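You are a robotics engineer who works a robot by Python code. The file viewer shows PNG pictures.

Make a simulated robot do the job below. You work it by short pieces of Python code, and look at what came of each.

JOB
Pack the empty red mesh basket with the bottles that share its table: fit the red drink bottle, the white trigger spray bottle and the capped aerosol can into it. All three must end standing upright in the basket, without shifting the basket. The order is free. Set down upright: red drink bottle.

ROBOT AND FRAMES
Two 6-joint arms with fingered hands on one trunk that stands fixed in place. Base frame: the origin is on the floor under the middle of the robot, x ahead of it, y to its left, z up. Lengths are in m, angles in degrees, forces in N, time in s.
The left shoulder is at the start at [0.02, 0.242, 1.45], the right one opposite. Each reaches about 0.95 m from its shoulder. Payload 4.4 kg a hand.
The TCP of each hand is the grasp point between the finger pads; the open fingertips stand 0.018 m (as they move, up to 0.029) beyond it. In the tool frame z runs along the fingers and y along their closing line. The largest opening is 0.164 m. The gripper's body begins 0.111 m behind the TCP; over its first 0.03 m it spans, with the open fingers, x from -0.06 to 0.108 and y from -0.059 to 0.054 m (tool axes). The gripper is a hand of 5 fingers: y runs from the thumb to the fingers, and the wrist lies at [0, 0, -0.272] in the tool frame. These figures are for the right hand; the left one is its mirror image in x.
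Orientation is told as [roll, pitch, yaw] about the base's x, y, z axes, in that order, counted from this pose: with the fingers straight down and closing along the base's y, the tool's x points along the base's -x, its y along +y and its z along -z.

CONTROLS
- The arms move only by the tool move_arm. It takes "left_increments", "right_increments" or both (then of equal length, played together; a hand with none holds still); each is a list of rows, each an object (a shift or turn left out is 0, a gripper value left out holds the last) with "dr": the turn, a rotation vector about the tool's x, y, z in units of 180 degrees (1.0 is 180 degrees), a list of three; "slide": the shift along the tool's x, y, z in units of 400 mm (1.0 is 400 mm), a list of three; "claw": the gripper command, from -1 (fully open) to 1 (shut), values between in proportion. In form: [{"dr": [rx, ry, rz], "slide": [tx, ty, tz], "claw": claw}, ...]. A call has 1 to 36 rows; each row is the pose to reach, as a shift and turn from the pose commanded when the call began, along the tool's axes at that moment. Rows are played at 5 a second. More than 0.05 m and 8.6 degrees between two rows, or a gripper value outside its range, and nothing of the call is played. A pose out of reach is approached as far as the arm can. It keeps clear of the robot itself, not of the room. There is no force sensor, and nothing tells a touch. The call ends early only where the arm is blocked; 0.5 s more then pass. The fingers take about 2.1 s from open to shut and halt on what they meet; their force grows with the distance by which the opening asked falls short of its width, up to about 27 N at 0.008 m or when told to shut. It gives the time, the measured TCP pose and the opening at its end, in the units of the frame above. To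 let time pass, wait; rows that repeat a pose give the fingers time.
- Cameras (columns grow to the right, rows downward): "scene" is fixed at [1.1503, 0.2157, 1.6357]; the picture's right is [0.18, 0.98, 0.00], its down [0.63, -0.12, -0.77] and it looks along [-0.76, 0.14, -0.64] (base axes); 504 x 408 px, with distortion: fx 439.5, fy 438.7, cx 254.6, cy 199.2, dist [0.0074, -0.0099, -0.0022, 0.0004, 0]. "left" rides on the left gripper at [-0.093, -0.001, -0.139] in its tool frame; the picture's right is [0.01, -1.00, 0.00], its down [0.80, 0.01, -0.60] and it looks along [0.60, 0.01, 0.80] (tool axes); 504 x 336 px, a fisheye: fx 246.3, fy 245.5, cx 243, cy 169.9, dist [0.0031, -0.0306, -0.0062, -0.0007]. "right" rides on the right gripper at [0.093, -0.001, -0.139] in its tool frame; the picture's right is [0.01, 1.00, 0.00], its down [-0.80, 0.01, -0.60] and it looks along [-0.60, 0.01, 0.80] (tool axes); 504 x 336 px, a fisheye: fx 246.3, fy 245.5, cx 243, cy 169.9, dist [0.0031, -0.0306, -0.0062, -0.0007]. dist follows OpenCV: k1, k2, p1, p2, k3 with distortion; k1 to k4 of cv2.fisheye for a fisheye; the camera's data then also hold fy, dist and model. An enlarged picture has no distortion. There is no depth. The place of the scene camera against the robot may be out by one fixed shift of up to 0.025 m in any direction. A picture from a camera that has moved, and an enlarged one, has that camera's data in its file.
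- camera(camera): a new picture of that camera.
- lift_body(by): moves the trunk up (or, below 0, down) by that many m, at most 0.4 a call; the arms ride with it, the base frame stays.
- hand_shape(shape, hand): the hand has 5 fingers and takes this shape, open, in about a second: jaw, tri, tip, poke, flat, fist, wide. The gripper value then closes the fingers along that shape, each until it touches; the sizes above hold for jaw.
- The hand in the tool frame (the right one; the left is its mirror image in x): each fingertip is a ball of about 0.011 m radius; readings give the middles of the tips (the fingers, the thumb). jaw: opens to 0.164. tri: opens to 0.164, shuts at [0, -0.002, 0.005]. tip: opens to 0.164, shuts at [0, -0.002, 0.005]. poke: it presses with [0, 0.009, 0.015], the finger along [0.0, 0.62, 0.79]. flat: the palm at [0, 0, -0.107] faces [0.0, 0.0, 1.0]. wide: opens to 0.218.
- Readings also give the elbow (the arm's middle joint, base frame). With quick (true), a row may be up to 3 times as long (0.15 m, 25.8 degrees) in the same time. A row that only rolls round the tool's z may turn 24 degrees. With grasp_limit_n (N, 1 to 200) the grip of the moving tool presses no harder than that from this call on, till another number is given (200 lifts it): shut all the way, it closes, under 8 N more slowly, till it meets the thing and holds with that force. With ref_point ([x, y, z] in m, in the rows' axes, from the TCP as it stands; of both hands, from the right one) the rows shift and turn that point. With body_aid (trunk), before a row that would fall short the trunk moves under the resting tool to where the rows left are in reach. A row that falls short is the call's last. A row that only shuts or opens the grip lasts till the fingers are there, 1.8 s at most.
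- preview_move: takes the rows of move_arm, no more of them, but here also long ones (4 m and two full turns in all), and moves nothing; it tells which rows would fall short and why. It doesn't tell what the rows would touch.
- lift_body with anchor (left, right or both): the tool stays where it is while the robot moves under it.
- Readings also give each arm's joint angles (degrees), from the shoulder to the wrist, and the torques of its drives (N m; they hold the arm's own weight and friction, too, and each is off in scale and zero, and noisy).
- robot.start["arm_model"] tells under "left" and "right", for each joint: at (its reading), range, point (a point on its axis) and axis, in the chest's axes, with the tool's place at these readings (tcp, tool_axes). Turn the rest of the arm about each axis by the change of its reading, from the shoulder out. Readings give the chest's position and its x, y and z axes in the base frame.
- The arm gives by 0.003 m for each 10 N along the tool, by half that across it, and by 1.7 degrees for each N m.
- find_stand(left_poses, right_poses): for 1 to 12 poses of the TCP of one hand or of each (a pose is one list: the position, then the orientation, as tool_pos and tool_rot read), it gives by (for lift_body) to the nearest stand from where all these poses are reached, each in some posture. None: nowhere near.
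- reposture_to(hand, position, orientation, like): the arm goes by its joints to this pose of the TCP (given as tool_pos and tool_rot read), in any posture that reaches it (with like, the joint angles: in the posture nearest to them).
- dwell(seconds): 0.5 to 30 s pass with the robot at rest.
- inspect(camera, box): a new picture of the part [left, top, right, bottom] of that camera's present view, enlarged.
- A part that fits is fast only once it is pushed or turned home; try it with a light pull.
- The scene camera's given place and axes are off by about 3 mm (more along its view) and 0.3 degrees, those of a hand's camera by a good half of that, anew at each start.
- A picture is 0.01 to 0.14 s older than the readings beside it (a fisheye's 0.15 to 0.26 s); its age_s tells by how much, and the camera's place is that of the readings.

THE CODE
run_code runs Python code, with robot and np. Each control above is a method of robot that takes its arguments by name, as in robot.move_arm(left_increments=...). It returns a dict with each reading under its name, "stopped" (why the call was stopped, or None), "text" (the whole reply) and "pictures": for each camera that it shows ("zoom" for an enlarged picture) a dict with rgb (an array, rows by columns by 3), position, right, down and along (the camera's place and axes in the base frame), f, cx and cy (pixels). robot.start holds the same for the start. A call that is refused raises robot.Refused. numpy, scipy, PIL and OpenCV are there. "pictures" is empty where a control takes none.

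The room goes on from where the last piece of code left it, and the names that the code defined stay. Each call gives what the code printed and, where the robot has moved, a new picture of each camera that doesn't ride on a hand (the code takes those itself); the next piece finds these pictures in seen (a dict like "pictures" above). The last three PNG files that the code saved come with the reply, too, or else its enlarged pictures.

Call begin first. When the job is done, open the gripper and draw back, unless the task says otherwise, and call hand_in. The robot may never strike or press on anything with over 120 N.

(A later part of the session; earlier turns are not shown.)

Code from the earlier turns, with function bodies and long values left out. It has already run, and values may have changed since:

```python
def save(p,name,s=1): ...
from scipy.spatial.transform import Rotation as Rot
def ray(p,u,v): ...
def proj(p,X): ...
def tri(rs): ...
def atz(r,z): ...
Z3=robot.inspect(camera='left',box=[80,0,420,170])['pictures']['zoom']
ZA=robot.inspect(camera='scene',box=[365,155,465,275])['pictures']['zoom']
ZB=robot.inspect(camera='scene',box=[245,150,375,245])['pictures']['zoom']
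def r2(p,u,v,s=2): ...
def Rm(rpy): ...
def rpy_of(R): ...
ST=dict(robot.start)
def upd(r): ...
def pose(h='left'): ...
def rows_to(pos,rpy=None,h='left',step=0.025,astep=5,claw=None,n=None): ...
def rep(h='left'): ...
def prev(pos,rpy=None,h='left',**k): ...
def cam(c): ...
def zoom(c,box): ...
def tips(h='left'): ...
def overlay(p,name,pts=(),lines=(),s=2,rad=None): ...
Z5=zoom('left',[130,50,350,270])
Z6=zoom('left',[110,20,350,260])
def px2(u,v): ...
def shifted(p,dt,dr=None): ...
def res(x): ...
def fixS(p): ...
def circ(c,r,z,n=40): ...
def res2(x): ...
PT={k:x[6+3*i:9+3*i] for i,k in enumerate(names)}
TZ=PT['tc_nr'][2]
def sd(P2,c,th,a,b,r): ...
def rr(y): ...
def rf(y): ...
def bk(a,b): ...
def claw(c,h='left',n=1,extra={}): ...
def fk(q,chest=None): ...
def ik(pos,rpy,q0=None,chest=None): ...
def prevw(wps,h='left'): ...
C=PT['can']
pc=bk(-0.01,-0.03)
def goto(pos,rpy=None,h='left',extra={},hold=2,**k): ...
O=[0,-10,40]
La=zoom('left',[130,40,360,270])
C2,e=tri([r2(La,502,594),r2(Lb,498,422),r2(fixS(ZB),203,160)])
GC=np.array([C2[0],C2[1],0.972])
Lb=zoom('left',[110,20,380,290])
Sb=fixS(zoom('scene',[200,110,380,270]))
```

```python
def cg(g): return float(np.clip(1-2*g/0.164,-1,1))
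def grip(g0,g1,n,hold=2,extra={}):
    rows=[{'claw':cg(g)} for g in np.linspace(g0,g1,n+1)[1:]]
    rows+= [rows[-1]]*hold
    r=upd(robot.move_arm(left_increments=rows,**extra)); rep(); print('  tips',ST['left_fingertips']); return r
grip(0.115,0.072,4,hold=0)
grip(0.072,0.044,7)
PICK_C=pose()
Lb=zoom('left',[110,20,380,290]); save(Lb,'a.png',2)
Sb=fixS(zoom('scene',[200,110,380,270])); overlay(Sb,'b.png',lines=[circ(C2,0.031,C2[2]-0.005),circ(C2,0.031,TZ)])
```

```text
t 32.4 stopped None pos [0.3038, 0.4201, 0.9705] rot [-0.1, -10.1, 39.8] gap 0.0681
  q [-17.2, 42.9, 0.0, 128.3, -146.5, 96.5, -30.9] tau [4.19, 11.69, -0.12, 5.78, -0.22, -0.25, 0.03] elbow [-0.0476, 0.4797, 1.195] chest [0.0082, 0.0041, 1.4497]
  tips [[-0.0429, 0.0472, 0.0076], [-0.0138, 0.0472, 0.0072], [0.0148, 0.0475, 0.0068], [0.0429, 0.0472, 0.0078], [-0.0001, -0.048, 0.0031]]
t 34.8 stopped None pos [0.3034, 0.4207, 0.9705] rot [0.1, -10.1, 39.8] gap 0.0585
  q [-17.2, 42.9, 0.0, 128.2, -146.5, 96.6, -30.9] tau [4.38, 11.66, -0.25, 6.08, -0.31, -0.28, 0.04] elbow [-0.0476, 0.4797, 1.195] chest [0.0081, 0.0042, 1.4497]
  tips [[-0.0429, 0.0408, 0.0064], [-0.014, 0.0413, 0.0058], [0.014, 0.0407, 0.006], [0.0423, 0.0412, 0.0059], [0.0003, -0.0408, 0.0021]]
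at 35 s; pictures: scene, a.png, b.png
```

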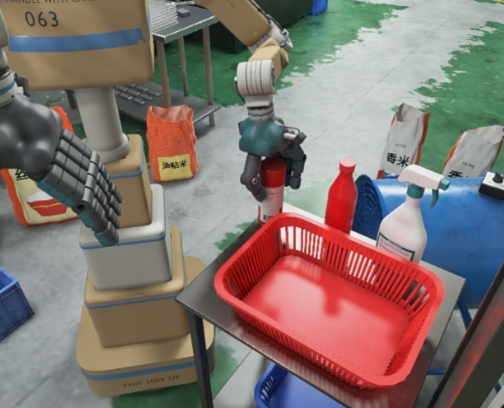

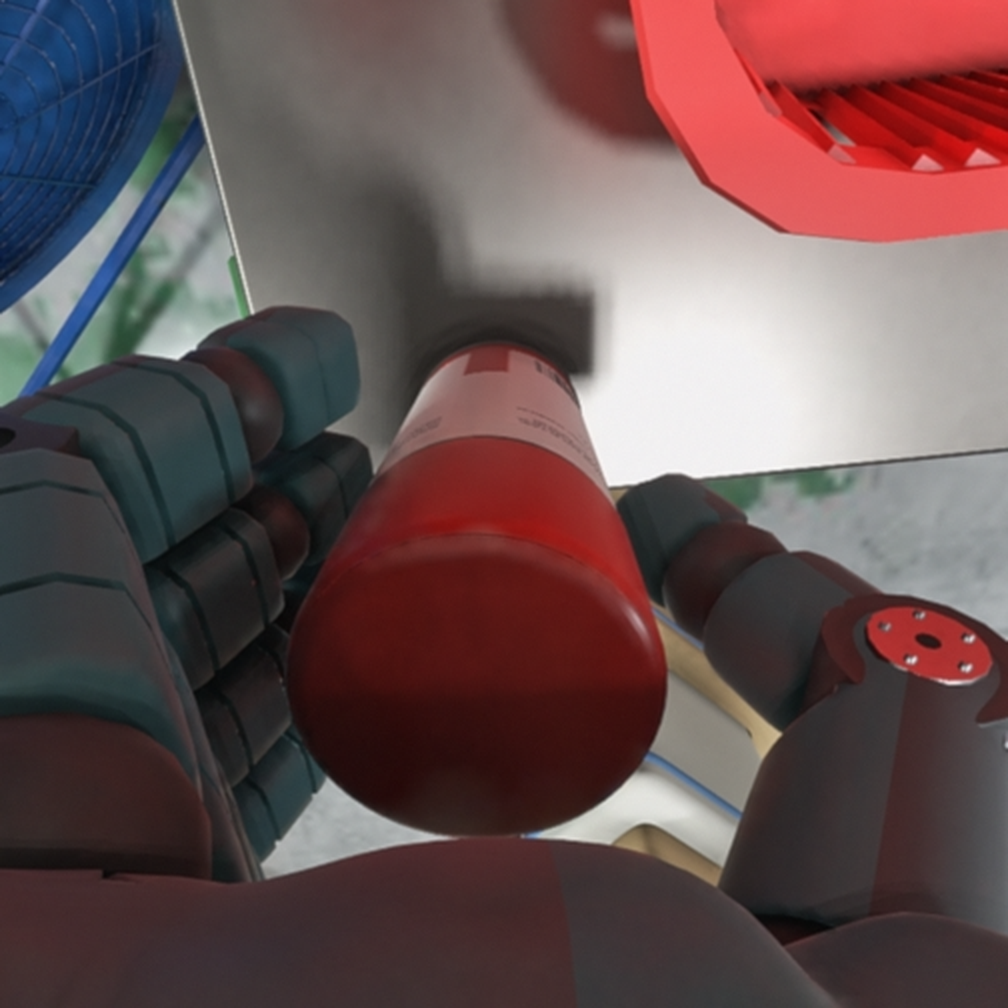

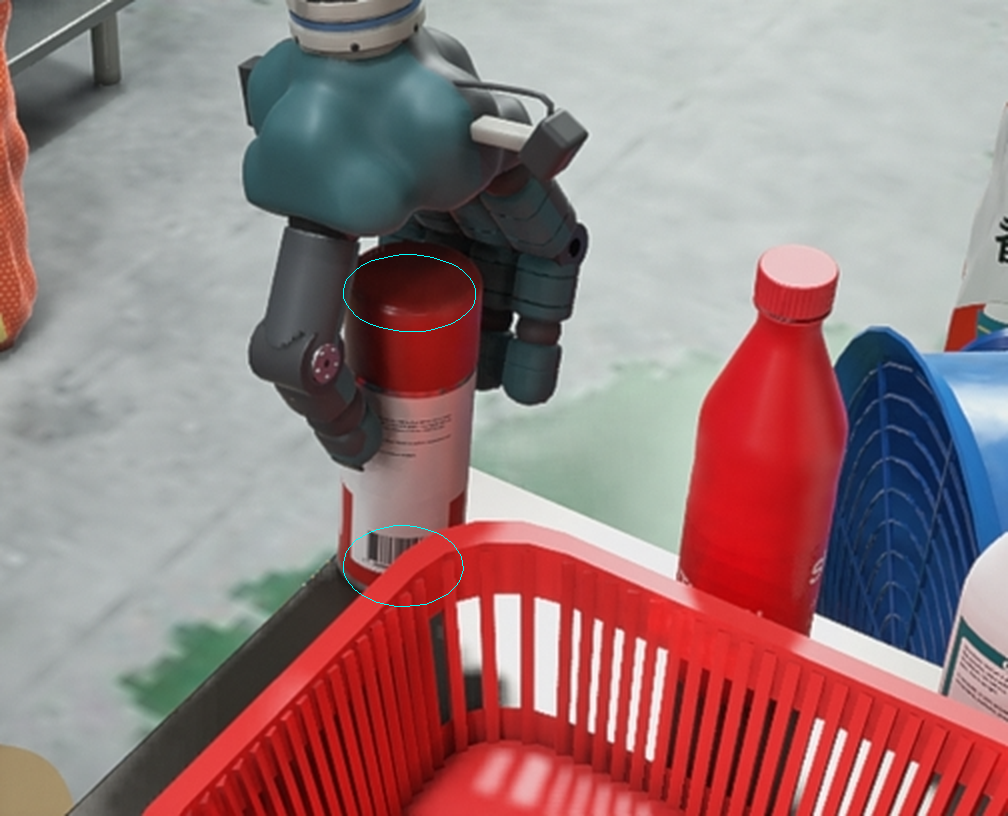

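```python
goto([GC[0],GC[1],1.00],O,step=0.01)
Lc=zoom('left',[110,20,380,290]); save(Lc,'a.png',1)
goto([GC[0],GC[1],1.105],O,step=0.02)
Lc=zoom('left',[110,20,380,290]); save(Lc,'b.png',1)
dz=pose()[0][2]-PICK_C[0][2]; cc=pose()[0]
Sb=fixS(zoom('scene',[200,60,380,230])); overlay(Sb,'c.png',lines=[circ(cc,0.031,C2[2]-0.005+dz),circ(cc,0.031,TZ+dz)])
```

```text
t 36.3 stopped None pos [0.3047, 0.4201, 1.0008] rot [-0.1, -10.1, 40.3] gap 0.0585
  q [-16.2, 48.9, 0.0, 131.6, -141.0, 97.9, -25.1] tau [5.37, 12.75, -0.23, 5.62, -0.3, -0.3, 0.04] elbow [-0.0401, 0.5077, 1.2209] chest [0.0083, 0.0046, 1.4497]
  err [ 0.0004 -0.0001  0.0008]
t 39.1 stopped None pos [0.3034, 0.4214, 1.1031] rot [-0.1, -10.0, 39.9] gap 0.0586
  q [-14.9, 84.8, 0.0, 139.7, -114.4, 83.4, -3.5] tau [7.66, 14.9, -0.17, 1.24, -0.36, 0.09, 0.02] elbow [0.0132, 0.5971, 1.4145] chest [0.0088, 0.0058, 1.4493]
  err [-0.0009  0.0012 -0.0019]
at 39 s; pictures: scene, a.png, b.png, c.png
```

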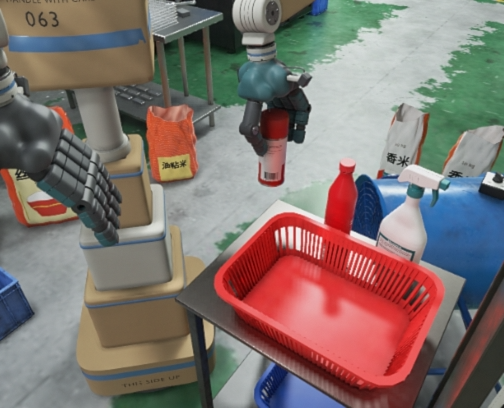

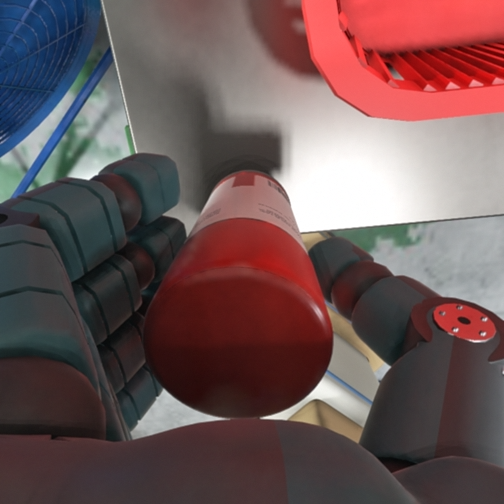

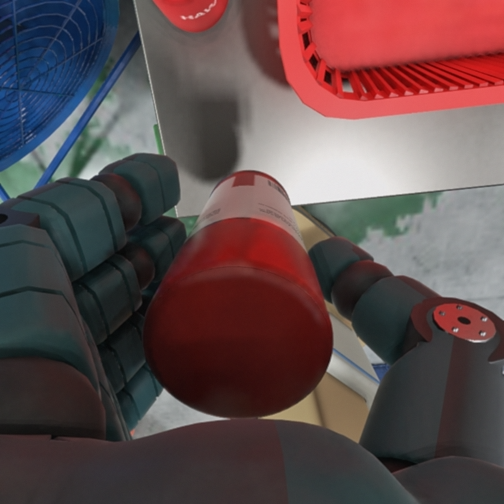

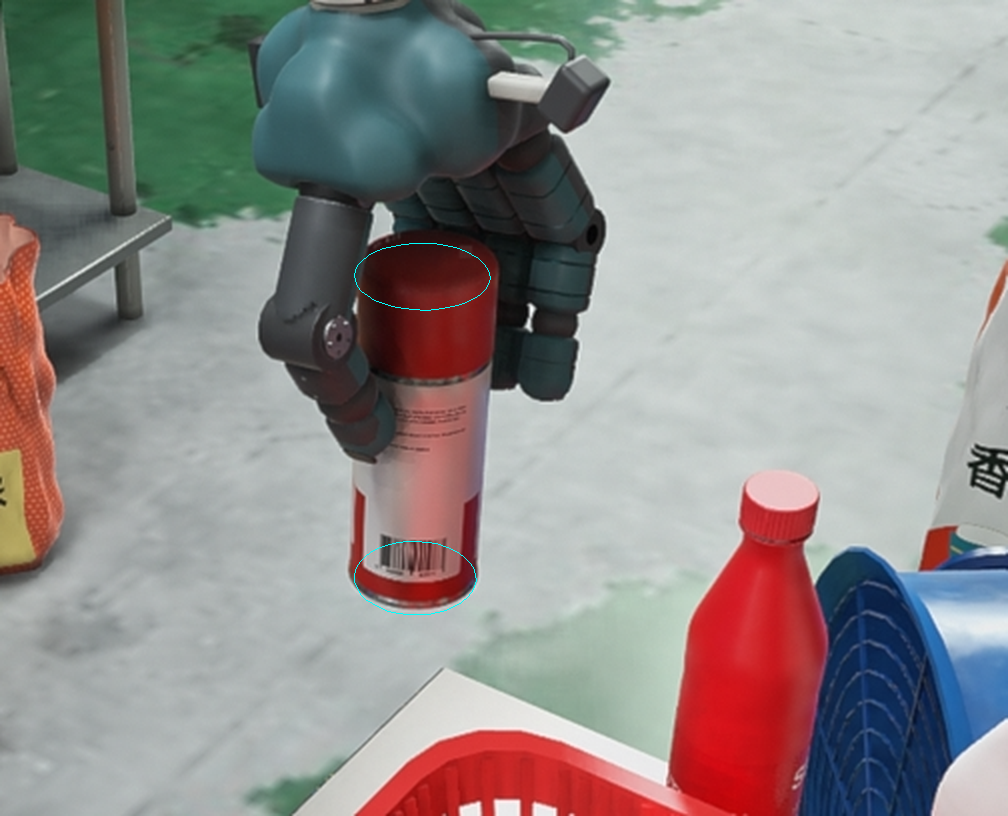

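```python
O2=[1.5,-10,25]
pc=bk(-0.005,-0.035)
r=prevw([([0.38,0.41,1.105],[0,-10,32]),([0.46,0.41,1.105],O2),([0.54,0.42,1.105],O2),([pc[0],pc[1],1.105],O2),([pc[0],pc[1],0.97],O2)])
if r['text'].startswith('every'):
    goto([0.46,0.41,1.105],O2,step=0.018)
    goto([pc[0],pc[1],1.105],O2,step=0.02)
    Lc=cam('left'); save(Lc,'a.png',2)
    dz=pose()[0][2]-PICK_C[0][2]; cc=pose()[0]
    Sb=fixS(zoom('scene',[220,100,460,330])); overlay(Sb,'b.png',lines=[circ(cc,0.031,C2[2]-0.005+dz),circ(cc,0.031,TZ+dz),circ(cc,0.031,TZ+0.004)])
```

```text
every row is in reach
t 42.5 stopped None pos [0.4583, 0.4113, 1.1056] rot [0.8, -10.2, 25.0] gap 0.0585
  q [15.6, 45.5, 0.0, 116.0, -135.0, 115.3, -43.1] tau [15.79, 13.44, -0.27, 4.87, -0.35, -0.44, 0.02] elbow [0.1378, 0.4894, 1.2242] chest [0.0099, 0.0043, 1.4483]
  err [-0.0017  0.0013  0.0006]
t 45.8 stopped None pos [0.6342, 0.4409, 1.1054] rot [2.2, -9.9, 25.0] gap 0.0585
  q [40.9, 33.9, 0.0, 74.3, -154.1, 107.7, -64.1] tau [25.52, 13.3, -0.21, 7.81, -0.28, -0.52, 0.04] elbow [0.2798, 0.4042, 1.2613] chest [0.0112, 0.0047, 1.4492]
  err [ 0.002  -0.0008  0.0004]
at 46 s; pictures: scene, a.png, b.png
```

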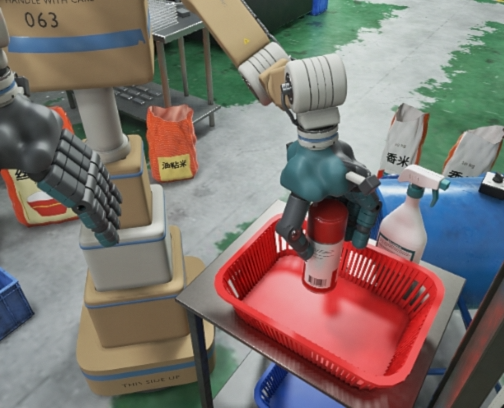

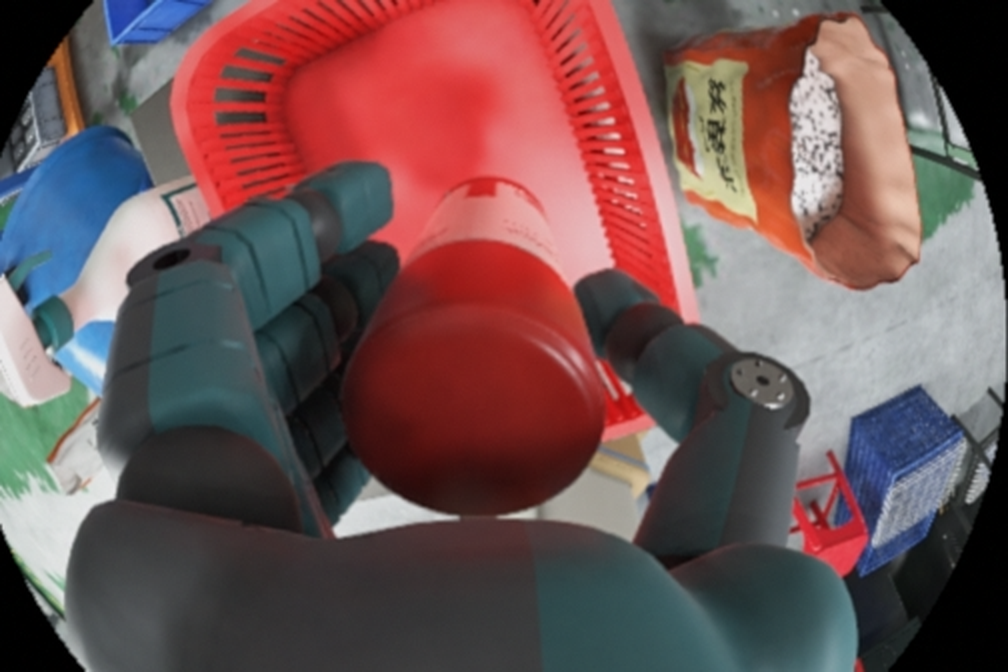

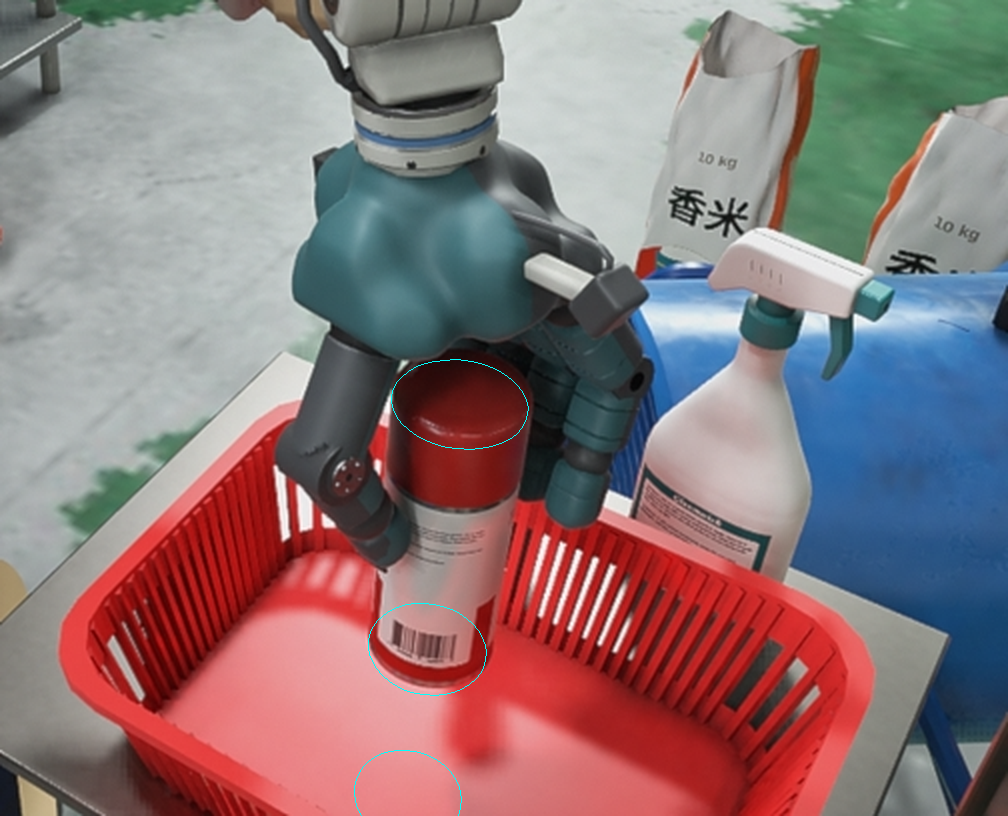

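```python
def nudge(d,n=2,hold=1,quiet=False):
    p0,R0_=pose(); dd=R0_.T@np.array(d,float)
    rows=[{'slide':[float(x) for x in dd*(i/n)/0.4]} for i in range(1,n+1)]; rows+=[rows[-1]]*hold
    r=upd(robot.move_arm(left_increments=rows))
    print('pos',ST['left_tool_pos'],'rot',ST['left_tool_rot'],'gap',ST['left_finger_gap'],'tau',ST['left_joint torques'],r['stopped']); return r
goto([pc[0],pc[1],0.99],O2,step=0.018)
for i in range(5): nudge([0,0,-0.002])
Sb=fixS(zoom('scene',[240,180,420,360])); cc=pose()[0]; overlay(Sb,'b.png',lines=[circ(cc,0.031,TZ+0.004)])
```

```text
t 48.5 stopped None pos [0.6305, 0.442, 0.9898] rot [1.6, -9.6, 25.0] gap 0.0585
  q [35.3, 29.1, 0.0, 65.4, -158.0, 93.2, -67.0] tau [25.28, 12.86, -0.27, 8.63, -0.2, -0.54, 0.02] elbow [0.2555, 0.3902, 1.2225] chest [0.0111, 0.0044, 1.4492]
  err [-0.0017  0.0003 -0.0002]
pos [0.6319, 0.4416, 0.9869] rot [1.3, -9.7, 25.0] gap 0.0585 tau [24.79, 12.84, -0.08, 8.69, -0.35, -0.57, 0.04] None
pos [0.6321, 0.4426, 0.9836] rot [1.3, -9.7, 25.0] gap 0.0585 tau [25.06, 12.83, -0.12, 8.77, -0.25, -0.61, 0.04] None
pos [0.6324, 0.4419, 0.9819] rot [1.3, -9.7, 25.0] gap 0.0585 tau [25.72, 13.01, -0.33, 8.15, -0.18, -0.56, 0.01] None
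pos [0.632, 0.443, 0.9806] rot [1.3, -9.7, 25.0] gap 0.0585 tau [24.87, 13.58, -0.19, 8.28, -0.1, -0.65, -0.03] None
pos [0.6311, 0.443, 0.9783] rot [1.3, -9.7, 25.0] gap 0.0585 tau [24.95, 13.27, -0.25, 8.82, -0.21, -0.47, 0.03] None
at 53 s; pictures: scene, b.png
```

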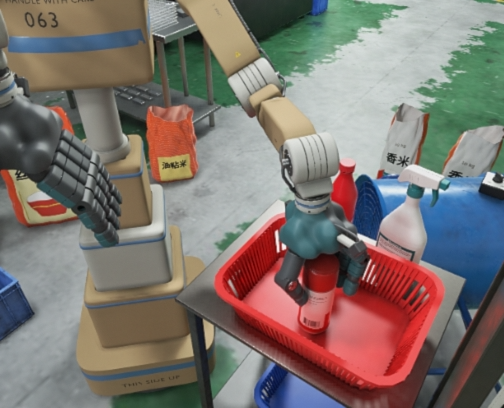

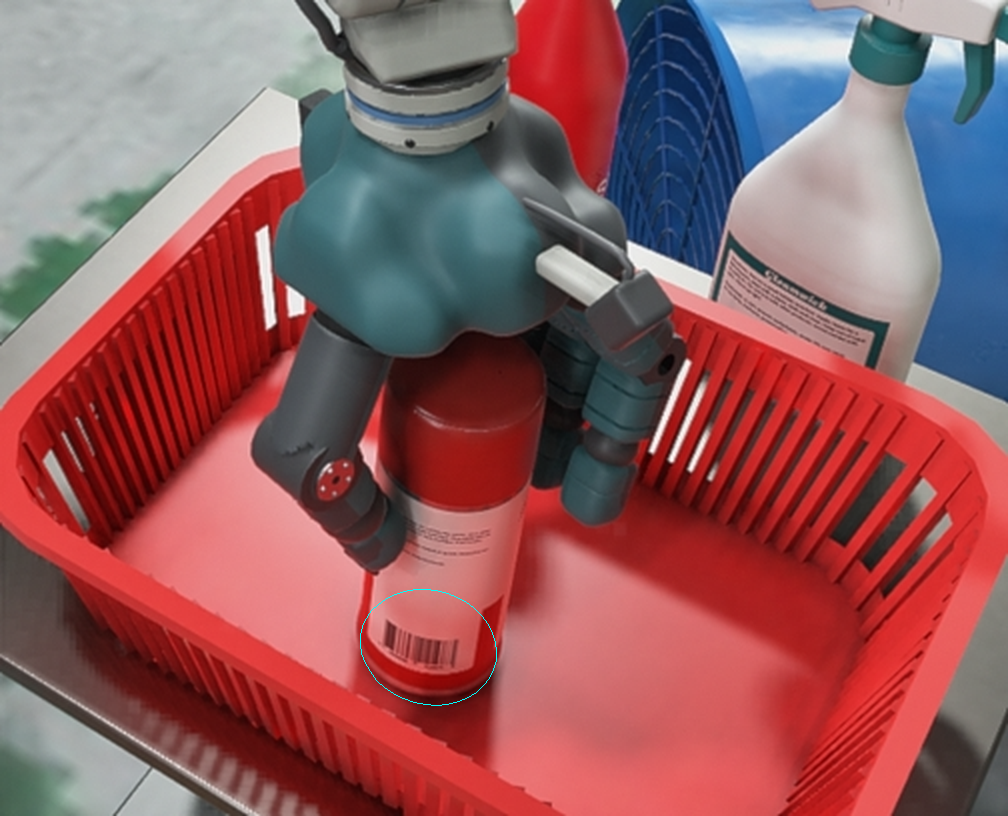

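```python
def touch(zmin,step=0.002,thr=2.0,base=None):
    t0=np.array(ST['left_joint torques']) if base is None else np.array(base)
    for i in range(12):
        nudge([0,0,-step]); t=np.array(ST['left_joint torques'])
        d=(t0-t)[[0,1,3]].sum()
        if d>thr*1.6: print('contact',d); return True
        if ST['left_tool_pos'][2]<=zmin: print('zmin'); return False
touch(0.970,base=[25.1,13.0,0,8.5,0,0,0])
Sb=fixS(zoom('scene',[270,250,370,350])); cc=pose()[0]; overlay(Sb,'b.png',lines=[circ(cc,0.031,TZ+0.004)])
```

```text
pos [0.6305, 0.4415, 0.9763] rot [1.3, -9.7, 25.0] gap 0.0585 tau [24.82, 12.9, -0.22, 8.77, -0.21, -0.61, 0.04] None
pos [0.631, 0.4424, 0.9754] rot [1.3, -9.7, 25.0] gap 0.0585 tau [24.55, 12.73, -0.23, 8.53, -0.23, -0.64, 0.02] None
pos [0.6314, 0.4424, 0.9751] rot [1.4, -9.8, 25.0] gap 0.058 tau [22.33, 10.94, -0.13, 6.28, 0.16, -0.2, -0.01] None
contact 7.050000000000003
at 55 s; pictures: scene, b.png
```

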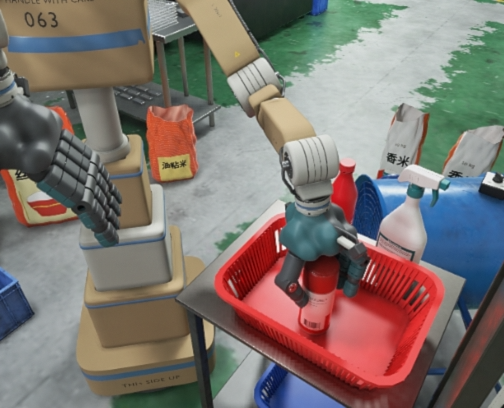

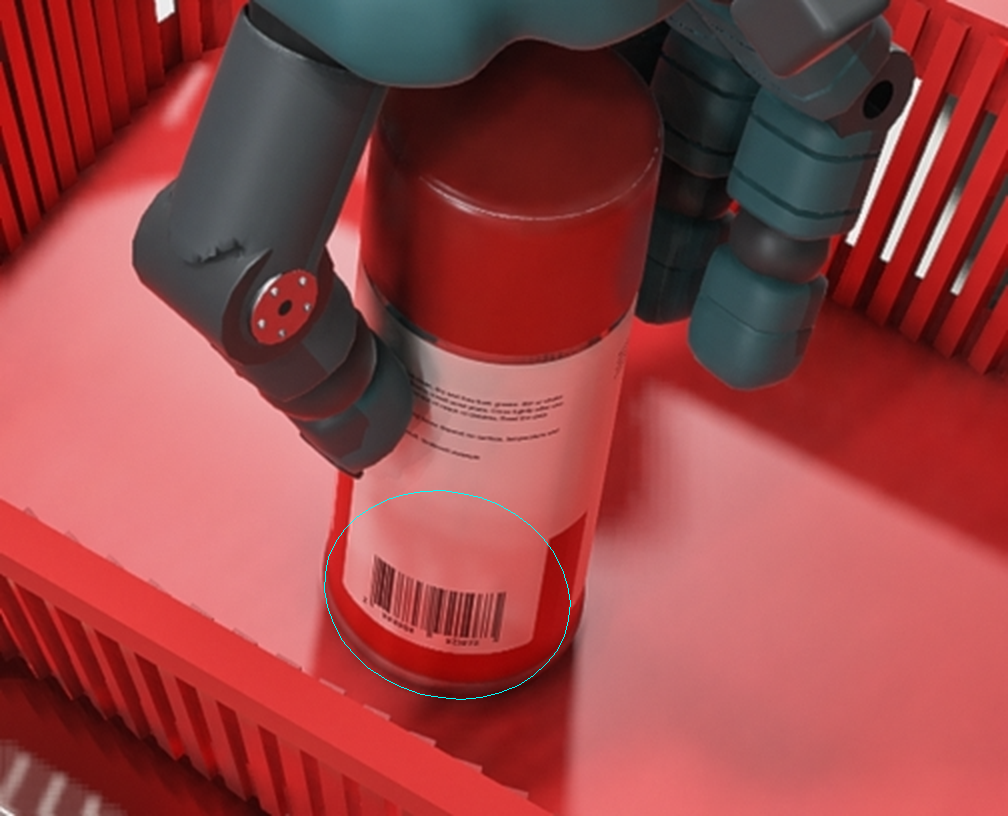

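```python
grip(0.046,0.066,6,hold=1)
grip(0.066,0.096,4,hold=1)
save(zoom('left',[110,20,380,290]),'a.png',1)
p=pose()[0]
goto([p[0],p[1],1.12],O2,step=0.02)
Lc=zoom('left',[60,0,420,300]); save(Lc,'b.png',2)
Sb=fixS(zoom('scene',[210,180,450,400])); save(Sb,'c.png',2)
```

```text
t 57.0 stopped None pos [0.6326, 0.4414, 0.9734] rot [1.4, -9.7, 25.0] gap 0.0653
  q [35.3, 28.3, 0.0, 62.7, -158.7, 90.7, -67.7] tau [22.98, 12.4, -0.17, 7.78, -0.09, -0.43, 0.02] elbow [0.2605, 0.3835, 1.2219] chest [0.0114, 0.0039, 1.449]
  tips [[-0.0431, 0.0436, 0.0066], [-0.0128, 0.0442, 0.0057], [0.014, 0.0435, 0.0057], [0.0431, 0.0445, 0.006], [0.0, -0.0468, 0.0032]]
t 59.6 stopped None pos [0.6326, 0.4416, 0.9735] rot [1.5, -9.7, 25.0] gap 0.0937
  q [35.3, 28.3, 0.0, 62.7, -158.7, 90.7, -67.7] tau [23.35, 12.17, -0.2, 7.57, -0.12, -0.43, 0.02] elbow [0.2605, 0.3835, 1.2219] chest [0.0114, 0.0039, 1.449]
  tips [[-0.0427, 0.0598, 0.0057], [-0.0138, 0.0586, 0.0064], [0.0141, 0.0594, 0.0061], [0.0429, 0.0582, 0.0061], [0.0005, -0.0603, 0.0026]]
t 62.5 stopped None pos [0.6325, 0.4428, 1.1208] rot [1.3, -9.9, 24.9] gap 0.0937
  q [41.4, 35.4, 0.0, 75.2, -151.9, 108.9, -63.6] tau [23.58, 12.51, -0.14, 6.67, -0.18, -0.42, 0.04] elbow [0.2795, 0.414, 1.266] chest [0.0115, 0.0041, 1.449]
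  err [-0.0001  0.0012  0.0008]
at 63 s; pictures: scene, a.png, b.png, c.png
```

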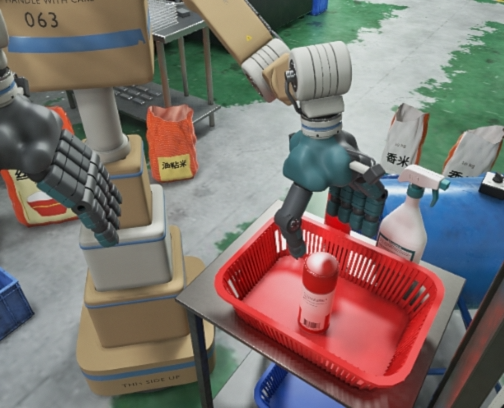

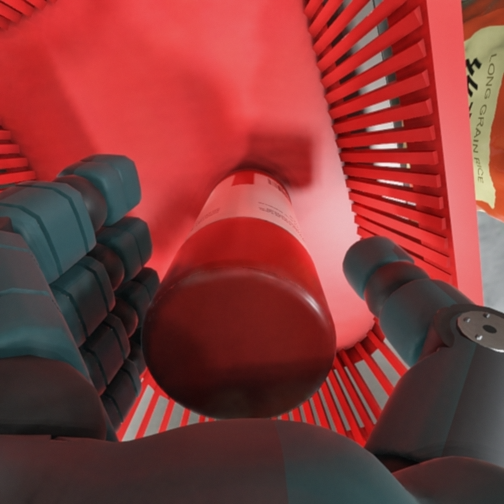

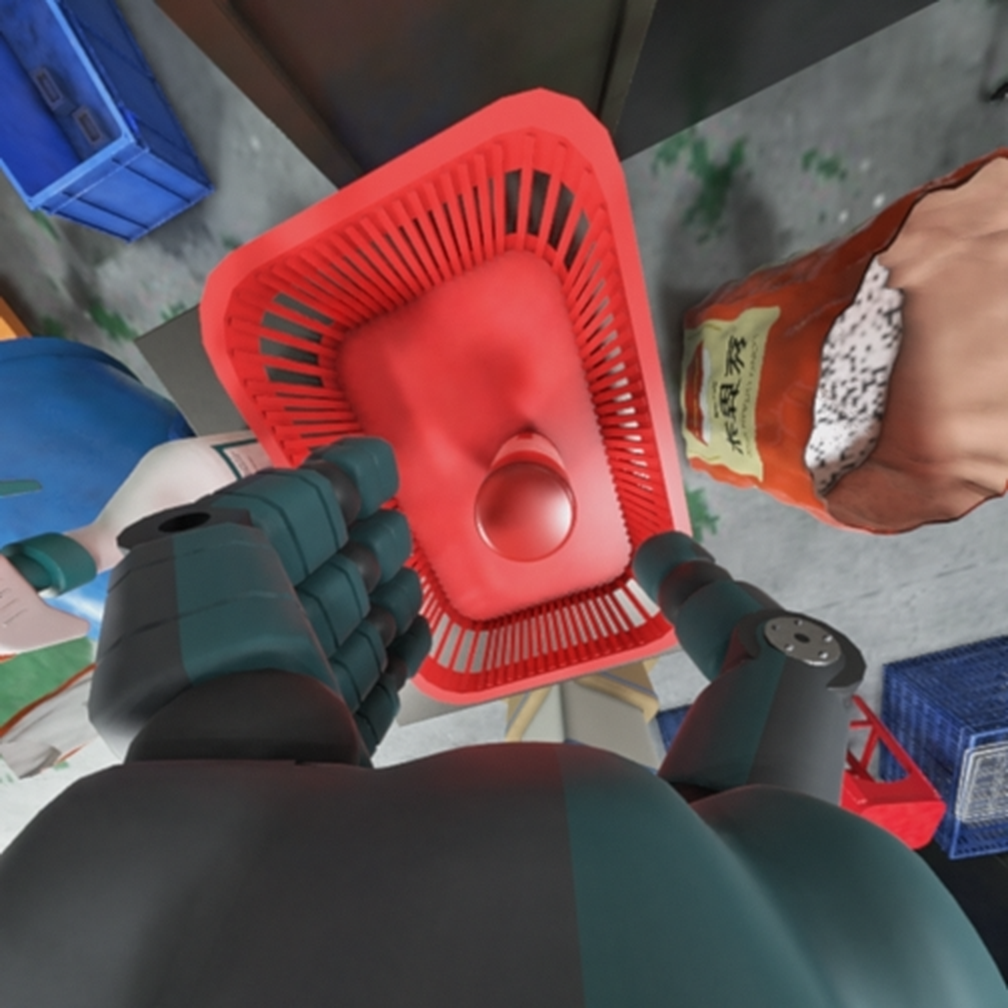

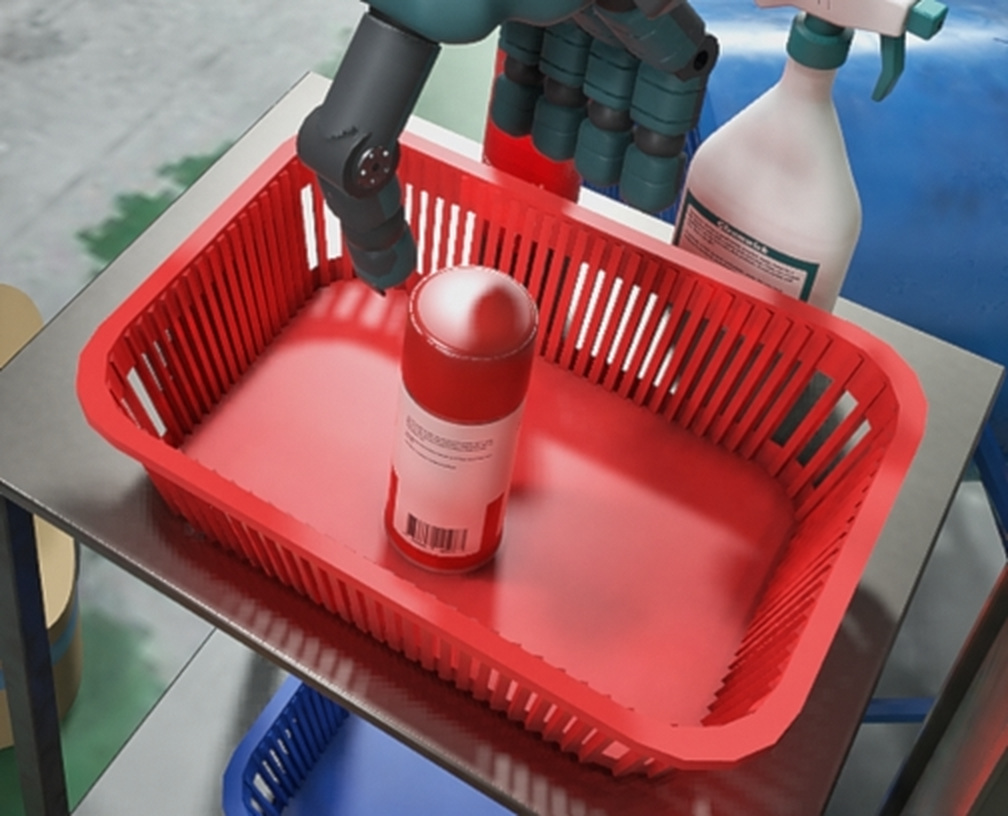

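```python
sr,sf=PT['sp_rear'],PT['sp_front']
SU=(sf-sr); SU[2]=0; SU/=np.linalg.norm(SU); SN=np.array([-SU[1],SU[0],0]); print('dir',np.degrees(np.arctan2(SU[1],SU[0])))
def onplane(r,off=0):
    o,d=r; t=((sr+off*SN-o)@SN)/(d@SN); X=o+t*d; return np.array([(X-sr)@SU,X[2]-TZ])
za_=fixS(ZA)
for n,uv,off in [('rear tip low',(390,175),-0.012),('rear top',(440,105),-0.012),('mid low',(462,183),-0.012),('mid low2',(560,220),-0.012),('front low',(650,237),-0.012),('front top',(660,185),-0.012),('top near edge',(540,135),-0.012),('collar L',(448,245),0),('collar R',(562,262),0),('body L',(272,470),0),('body R',(584,560),0),('body L low',(238,612),0),('body R low',(535,740),0),('trigger top',(640,240),-0.006),('trigger tip',(612,353),-0.006),('nozzle',(730,212),0)]:
    print(n,onplane(r2(za_,*uv),off))
print('head edges',[ (atz(r2(Z5,u,v),1.120)-sr)@SN for u,v in [(363,450),(444,450),(358,560),(438,560)]])
print('body edges',[ (atz(r2(Z5,u,v),0.99)-sr)@SN for u,v in [(500,430)]])
```

```text
dir 35.49637869116477
rear tip low [-0.0109  0.2304]
rear top [-0.0013  0.2613]
mid low [0.0113 0.239 ]
mid low2 [0.0422 0.2417]
front low [0.068  0.2495]
front top [0.0662 0.2672]
top near edge [0.0297 0.2661]
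collar L [0.0076 0.2065]
collar R [0.0423 0.2191]
body L [-0.0306  0.0878]
body R [0.076  0.1177]
body L low [-0.0306  0.0194]
body R low [0.0797 0.0371]
trigger top [0.0638 0.2427]
trigger tip [0.0662 0.2012]
nozzle [0.0832 0.26  ]
head edges [np.float64(0.012165417892534886), np.float64(-0.01355437982535318), np.float64(0.012370132636919481), np.float64(-0.013650813374568378)]
body edges [np.float64(-0.028985349723633144)]
at 63 s; pictures: none, as the robot has not moved
```

```python
GS=sr+0.025*SU-0.0006*SN; GS[2]=1.114; print(GS)
ps=bk(0.075,0.045); print(ps)
for pit,yaw2 in ((-10,35),(-12,35),(-14,35),(-12,25),(-12,45)):
    o=[0,pit,35.5]; o2=[0,pit,yaw2]
    W=[([0.62,0.47,1.19],o),([0.56,0.58,1.21],o),([GS[0],GS[1],1.20],o),(GS,o),([GS[0],GS[1],1.245],o),([0.57,0.62,1.245],o2),([ps[0],ps[1],1.245],o2),([ps[0],ps[1],1.112],o2)]
    print(o,o2); prevw(W)
    q=None
    for pos,rpy in W:
        q,e=ik(np.array(pos),rpy,q); print('   ',np.round(pos,3),q.round(0),round(e,4))
```

```text
[0.5023 0.6792 1.114 ]
[0.6322 0.5549]
[0, -10, 35.5] [0, -10, 35]
every row is in reach
    [0.62 0.47 1.19] [  46.   42.    0.   74. -147.  114.  -55.] 0.0
    [0.56 0.58 1.21] [  38.   58.    0.   75. -132.  110.  -59.] 0.0
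    [0.502 0.679 1.2  ] [  29.   70.    0.   69. -120.  100.  -68.] 0.0
    [0.502 0.679 1.114] [  24.   64.    0.   67. -124.   93.  -69.] 0.0
    [0.502 0.679 1.245] [  34.   72.    0.   68. -120.  105.  -68.] 0.0
    [0.57  0.62  1.245] [  46.   60.    0.   64. -134.  109.  -68.] 0.0
    [0.632 0.555 1.245] [  55.   49.    0.   57. -146.  110.  -67.] 0.0
    [0.632 0.555 1.112] [  45.   44.    0.   55. -148.   97.  -67.] 0.0
[0, -12, 35.5] [0, -12, 35]
every row is in reach
    [0.62 0.47 1.19] [  45.   42.    0.   77. -147.  113.  -54.] 0.0
    [0.56 0.58 1.21] [  37.   59.    0.   77. -131.  108.  -58.] 0.0
    [0.502 0.679 1.2  ] [  27.   71.    0.   72. -119.   98.  -66.] 0.0
    [0.502 0.679 1.114] [  22.   65.    0.   70. -124.   90.  -67.] 0.0
    [0.502 0.679 1.245] [  31.   73.    0.   71. -118.  102.  -66.] 0.0
    [0.57  0.62  1.245] [  43.   61.    0.   67. -133.  108.  -66.] 0.0
    [0.632 0.555 1.245] [  53.   49.    0.   61. -146.  110.  -65.] 0.0
    [0.632 0.555 1.112] [  43.   44.    0.   59. -148.   97.  -65.] 0.0
[0, -14, 35.5] [0, -14, 35]
every row is in reach
    [0.62 0.47 1.19] [  43.   42.    0.   79. -148.  112.  -53.] 0.0
    [0.56 0.58 1.21] [  35.   59.    0.   80. -131.  107.  -56.] 0.0
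    [0.502 0.679 1.2  ] [  24.   72.    0.   74. -118.   95.  -64.] 0.0
    [0.502 0.679 1.114] [  19.   66.    0.   73. -123.   88.  -65.] 0.0
    [0.502 0.679 1.245] [  28.   75.    0.   74. -117.  100.  -64.] 0.0
    [0.57  0.62  1.245] [  41.   61.    0.   70. -132.  107.  -64.] 0.0
    [0.632 0.555 1.245] [  51.   50.    0.   64. -145.  109.  -64.] 0.0
    [0.632 0.555 1.112] [  41.   44.    0.   62. -148.   96.  -64.] 0.0
[0, -12, 35.5] [0, -12, 25]
every row is in reach
    [0.62 0.47 1.19] [  45.   42.    0.   77. -147.  113.  -54.] 0.0
    [0.56 0.58 1.21] [  37.   59.    0.   77. -131.  108.  -58.] 0.0
    [0.502 0.679 1.2  ] [  27.   71.    0.   72. -119.   98.  -66.] 0.0
    [0.502 0.679 1.114] [  22.   65.    0.   70. -124.   90.  -67.] 0.0
    [0.502 0.679 1.245] [  31.   73.    0.   71. -118.  102.  -66.] 0.0
    [0.57  0.62  1.245] [  43.   62.    0.   67. -130.  107.  -76.] 0.0
    [0.632 0.555 1.245] [  53.   50.    0.   61. -143.  109.  -75.] 0.0
    [0.632 0.555 1.112] [  42.   45.    0.   59. -145.   96.  -75.] 0.0
[0, -12, 35.5] [0, -12, 45]
every row is in reach
    [0.62 0.47 1.19] [  45.   42.    0.   77. -147.  113.  -54.] 0.0
    [0.56 0.58 1.21] [  37.   59.    0.   77. -131.  108.  -58.] 0.0
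    [0.502 0.679 1.2  ] [  27.   71.    0.   72. -119.   98.  -66.] 0.0
    [0.502 0.679 1.114] [  22.   65.    0.   70. -124.   90.  -67.] 0.0
    [0.502 0.679 1.245] [  31.   73.    0.   71. -118.  102.  -66.] 0.0
    [0.57  0.62  1.245] [  44.   59.    0.   67. -136.  110.  -56.] 0.0
    [0.632 0.555 1.245] [  54.   48.    0.   60. -149.  111.  -56.] 0.0
    [0.632 0.555 1.112] [  44.   43.    0.   58. -151.   98.  -55.] 0.0
at 63 s; pictures: scene
```

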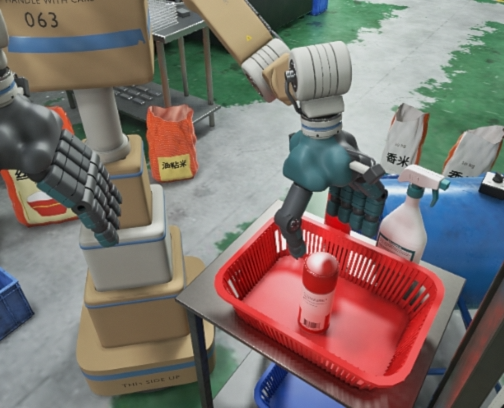

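```python
OS=[0,-10,35.5]
goto([0.625,0.48,1.185],[0,-11,30],hold=0)
goto([0.55,0.60,1.20],OS,hold=1)
Ld=zoom('left',[60,0,330,250]); save(Ld,'a.png',2)
goto([GS[0],GS[1],1.18],OS,claw=cg(0.08),hold=3)
Le=zoom('left',[140,50,350,260]); overlay(Le,'b.png',lines=[[sr,sf]],pts=[GS])
Sb=fixS(zoom('scene',[350,100,480,230])); overlay(Sb,'c.png',tips(),rad=0.011,lines=[[sr,sf]])
```

```text
t 64.2 stopped None pos [0.624, 0.4798, 1.1846] rot [0.0, -11.3, 30.0] gap 0.0937
  q [43.7, 43.0, 0.0, 77.4, -145.1, 112.4, -58.9] tau [23.18, 13.95, -0.22, 5.97, -0.16, -0.44, -0.01] elbow [0.2792, 0.4489, 1.3012] chest [0.012, 0.0042, 1.4484]
  err [-0.001  -0.0002 -0.0004]
t 66.4 stopped None pos [0.5496, 0.5979, 1.1994] rot [0.3, -9.8, 35.4] gap 0.0937
  q [34.9, 60.7, 0.0, 77.1, -128.5, 108.3, -58.3] tau [19.3, 19.41, -0.19, 4.25, -0.21, -0.31, 0.04] elbow [0.2024, 0.5307, 1.3435] chest [0.0105, 0.0058, 1.4481]
  err [-0.0004 -0.0021 -0.0006]
t 68.2 stopped None pos [0.5025, 0.6796, 1.1805] rot [-0.1, -10.0, 35.9] gap 0.079
  q [25.7, 70.4, 0.0, 72.3, -119.0, 98.6, -64.8] tau [15.8, 22.2, -0.18, 3.28, -0.14, -0.41, 0.02] elbow [0.1493, 0.5654, 1.3714] chest [0.0101, 0.0062, 1.4481]
  err [0.0002 0.0004 0.0005]
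at 68 s; pictures: scene, a.png, b.png, c.png
```

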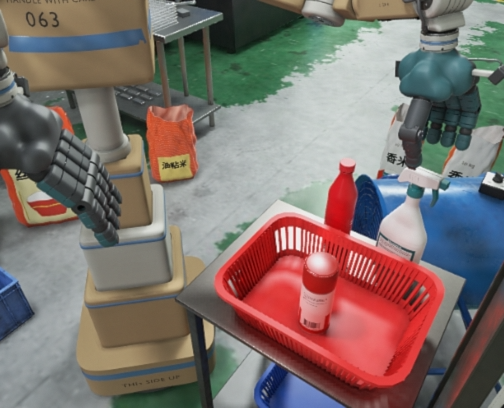

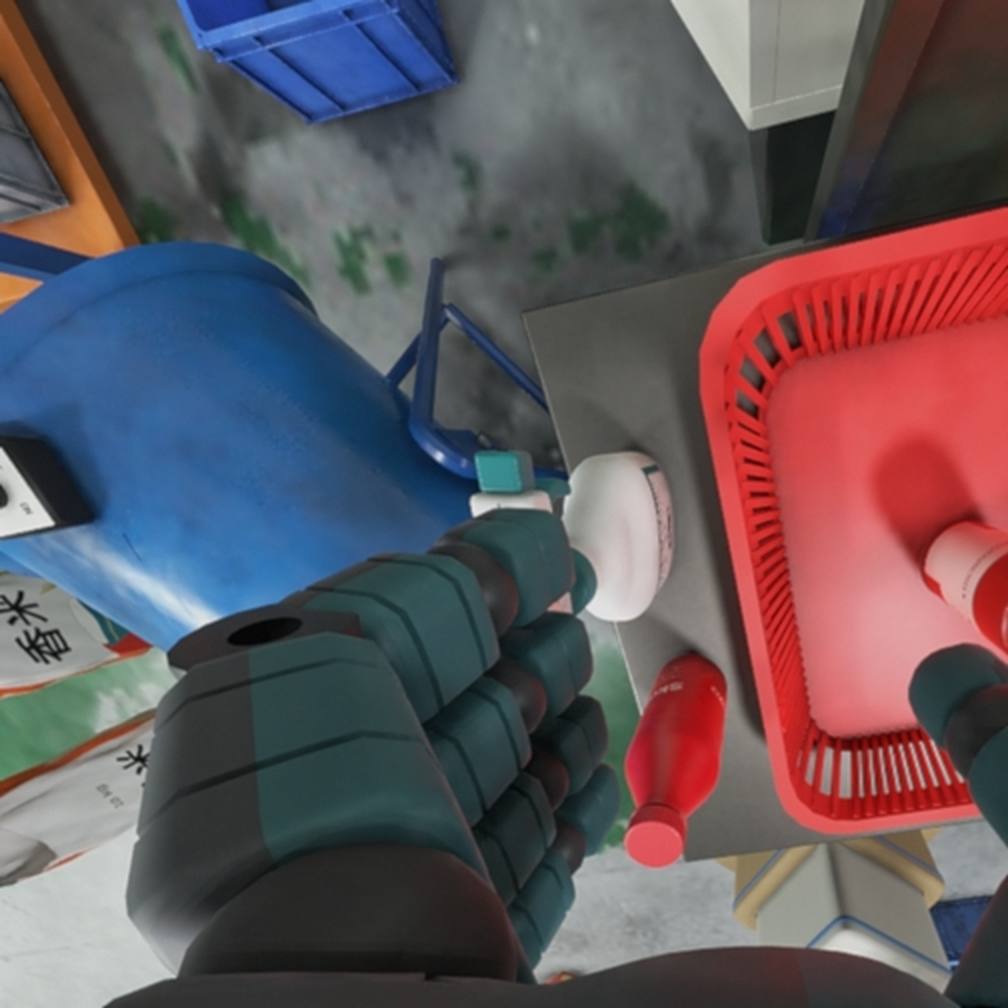

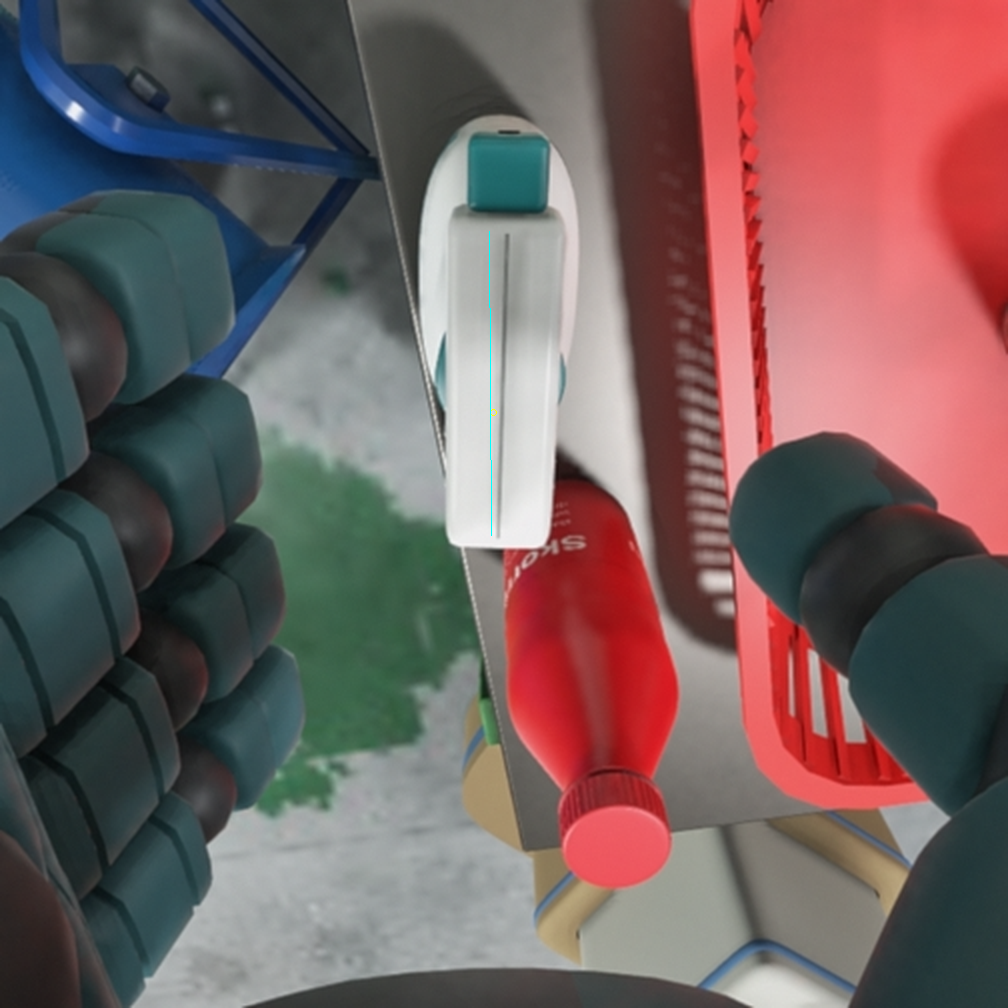

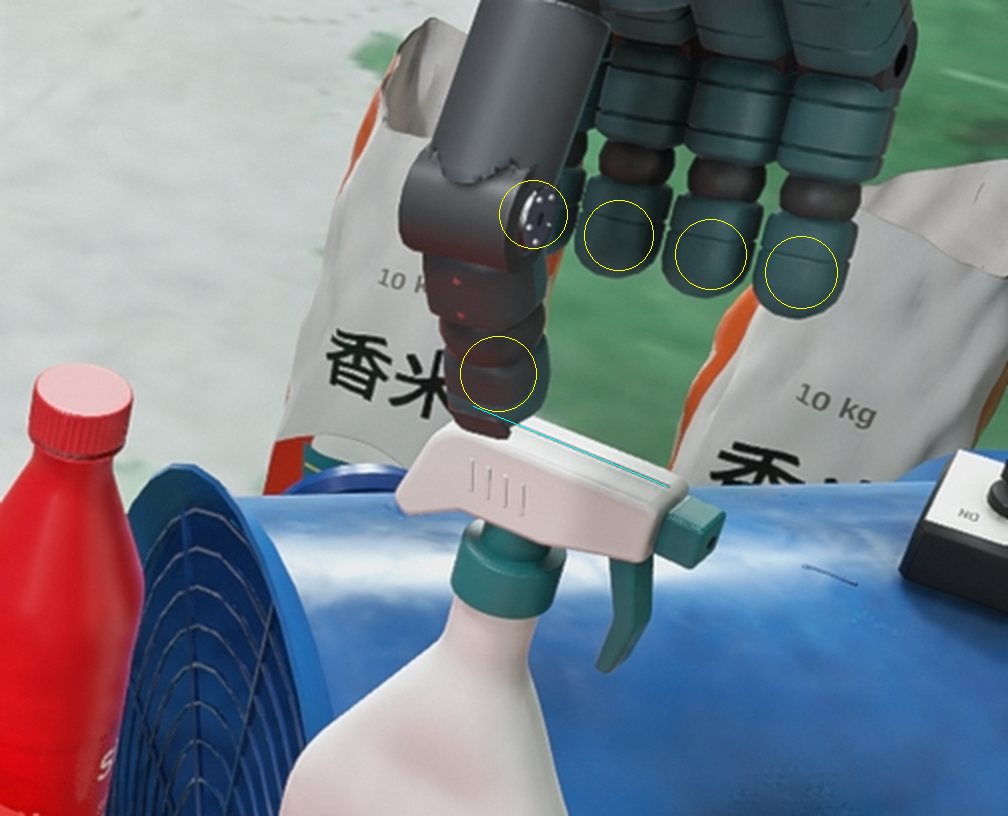

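```python
sr2,e1=tri([r2(Le,498,538),r2(fixS(ZA),472,68)]); sf2,e2=tri([r2(Le,507,235),r2(fixS(ZA),683,154)])
print(sr2,e1,sf2,e2)
print('drink',tri([r2(Le,617,846),r2(Ld,655,843),r2(fixS(ZB),797,135),r2(Z6,470,594)]))
SU=(sf2-sr2); SU[2]=0; SU/=np.linalg.norm(SU); SN=np.array([-SU[1],SU[0],0]); yawS=np.degrees(np.arctan2(SU[1],SU[0])); print(yawS)
topz=(sr2[2]+sf2[2])/2
GS=sr2+0.024*SU+0.0008*SN; GS[2]=topz-0.012; print(GS)
OS=[0,-10,yawS]
goto(GS,OS,step=0.015,claw=cg(0.06),hold=3)
Le2=zoom('left',[140,50,350,260]); overlay(Le2,'b.png',lines=[[sr2,sf2]],pts=[GS])
Sb=fixS(zoom('scene',[375,130,475,230])); overlay(Sb,'c.png',tips(),rad=0.011,lines=[[sr2,sf2]])
```

```text
[0.4829 0.6643 1.1266] [0.0005368797236885341, 0.0005368797236885483] [0.5371 0.7008 1.1296] [0.0009750084797944314, 0.0009750084797945417]
drink (array([0.4074, 0.5655, 1.0938]), [0.0004714251760486538, 0.0005155645086280841, 0.0003155228886227983, 0.00040867697361245884])
33.98679888646866
[0.5024 0.6784 1.1161]
t 70.5 stopped None pos [0.5016, 0.6789, 1.1146] rot [-0.1, -10.1, 33.8] gap 0.0596
  q [21.5, 66.1, 0.0, 71.2, -121.8, 92.6, -67.8] tau [16.67, 22.21, -0.24, 3.29, -0.14, -0.42, -0.03] elbow [0.1398, 0.5565, 1.3347] chest [0.0079, 0.0069, 1.4487]
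  err [-0.0008  0.0005 -0.0015]
at 70 s; pictures: scene, b.png, c.png
```

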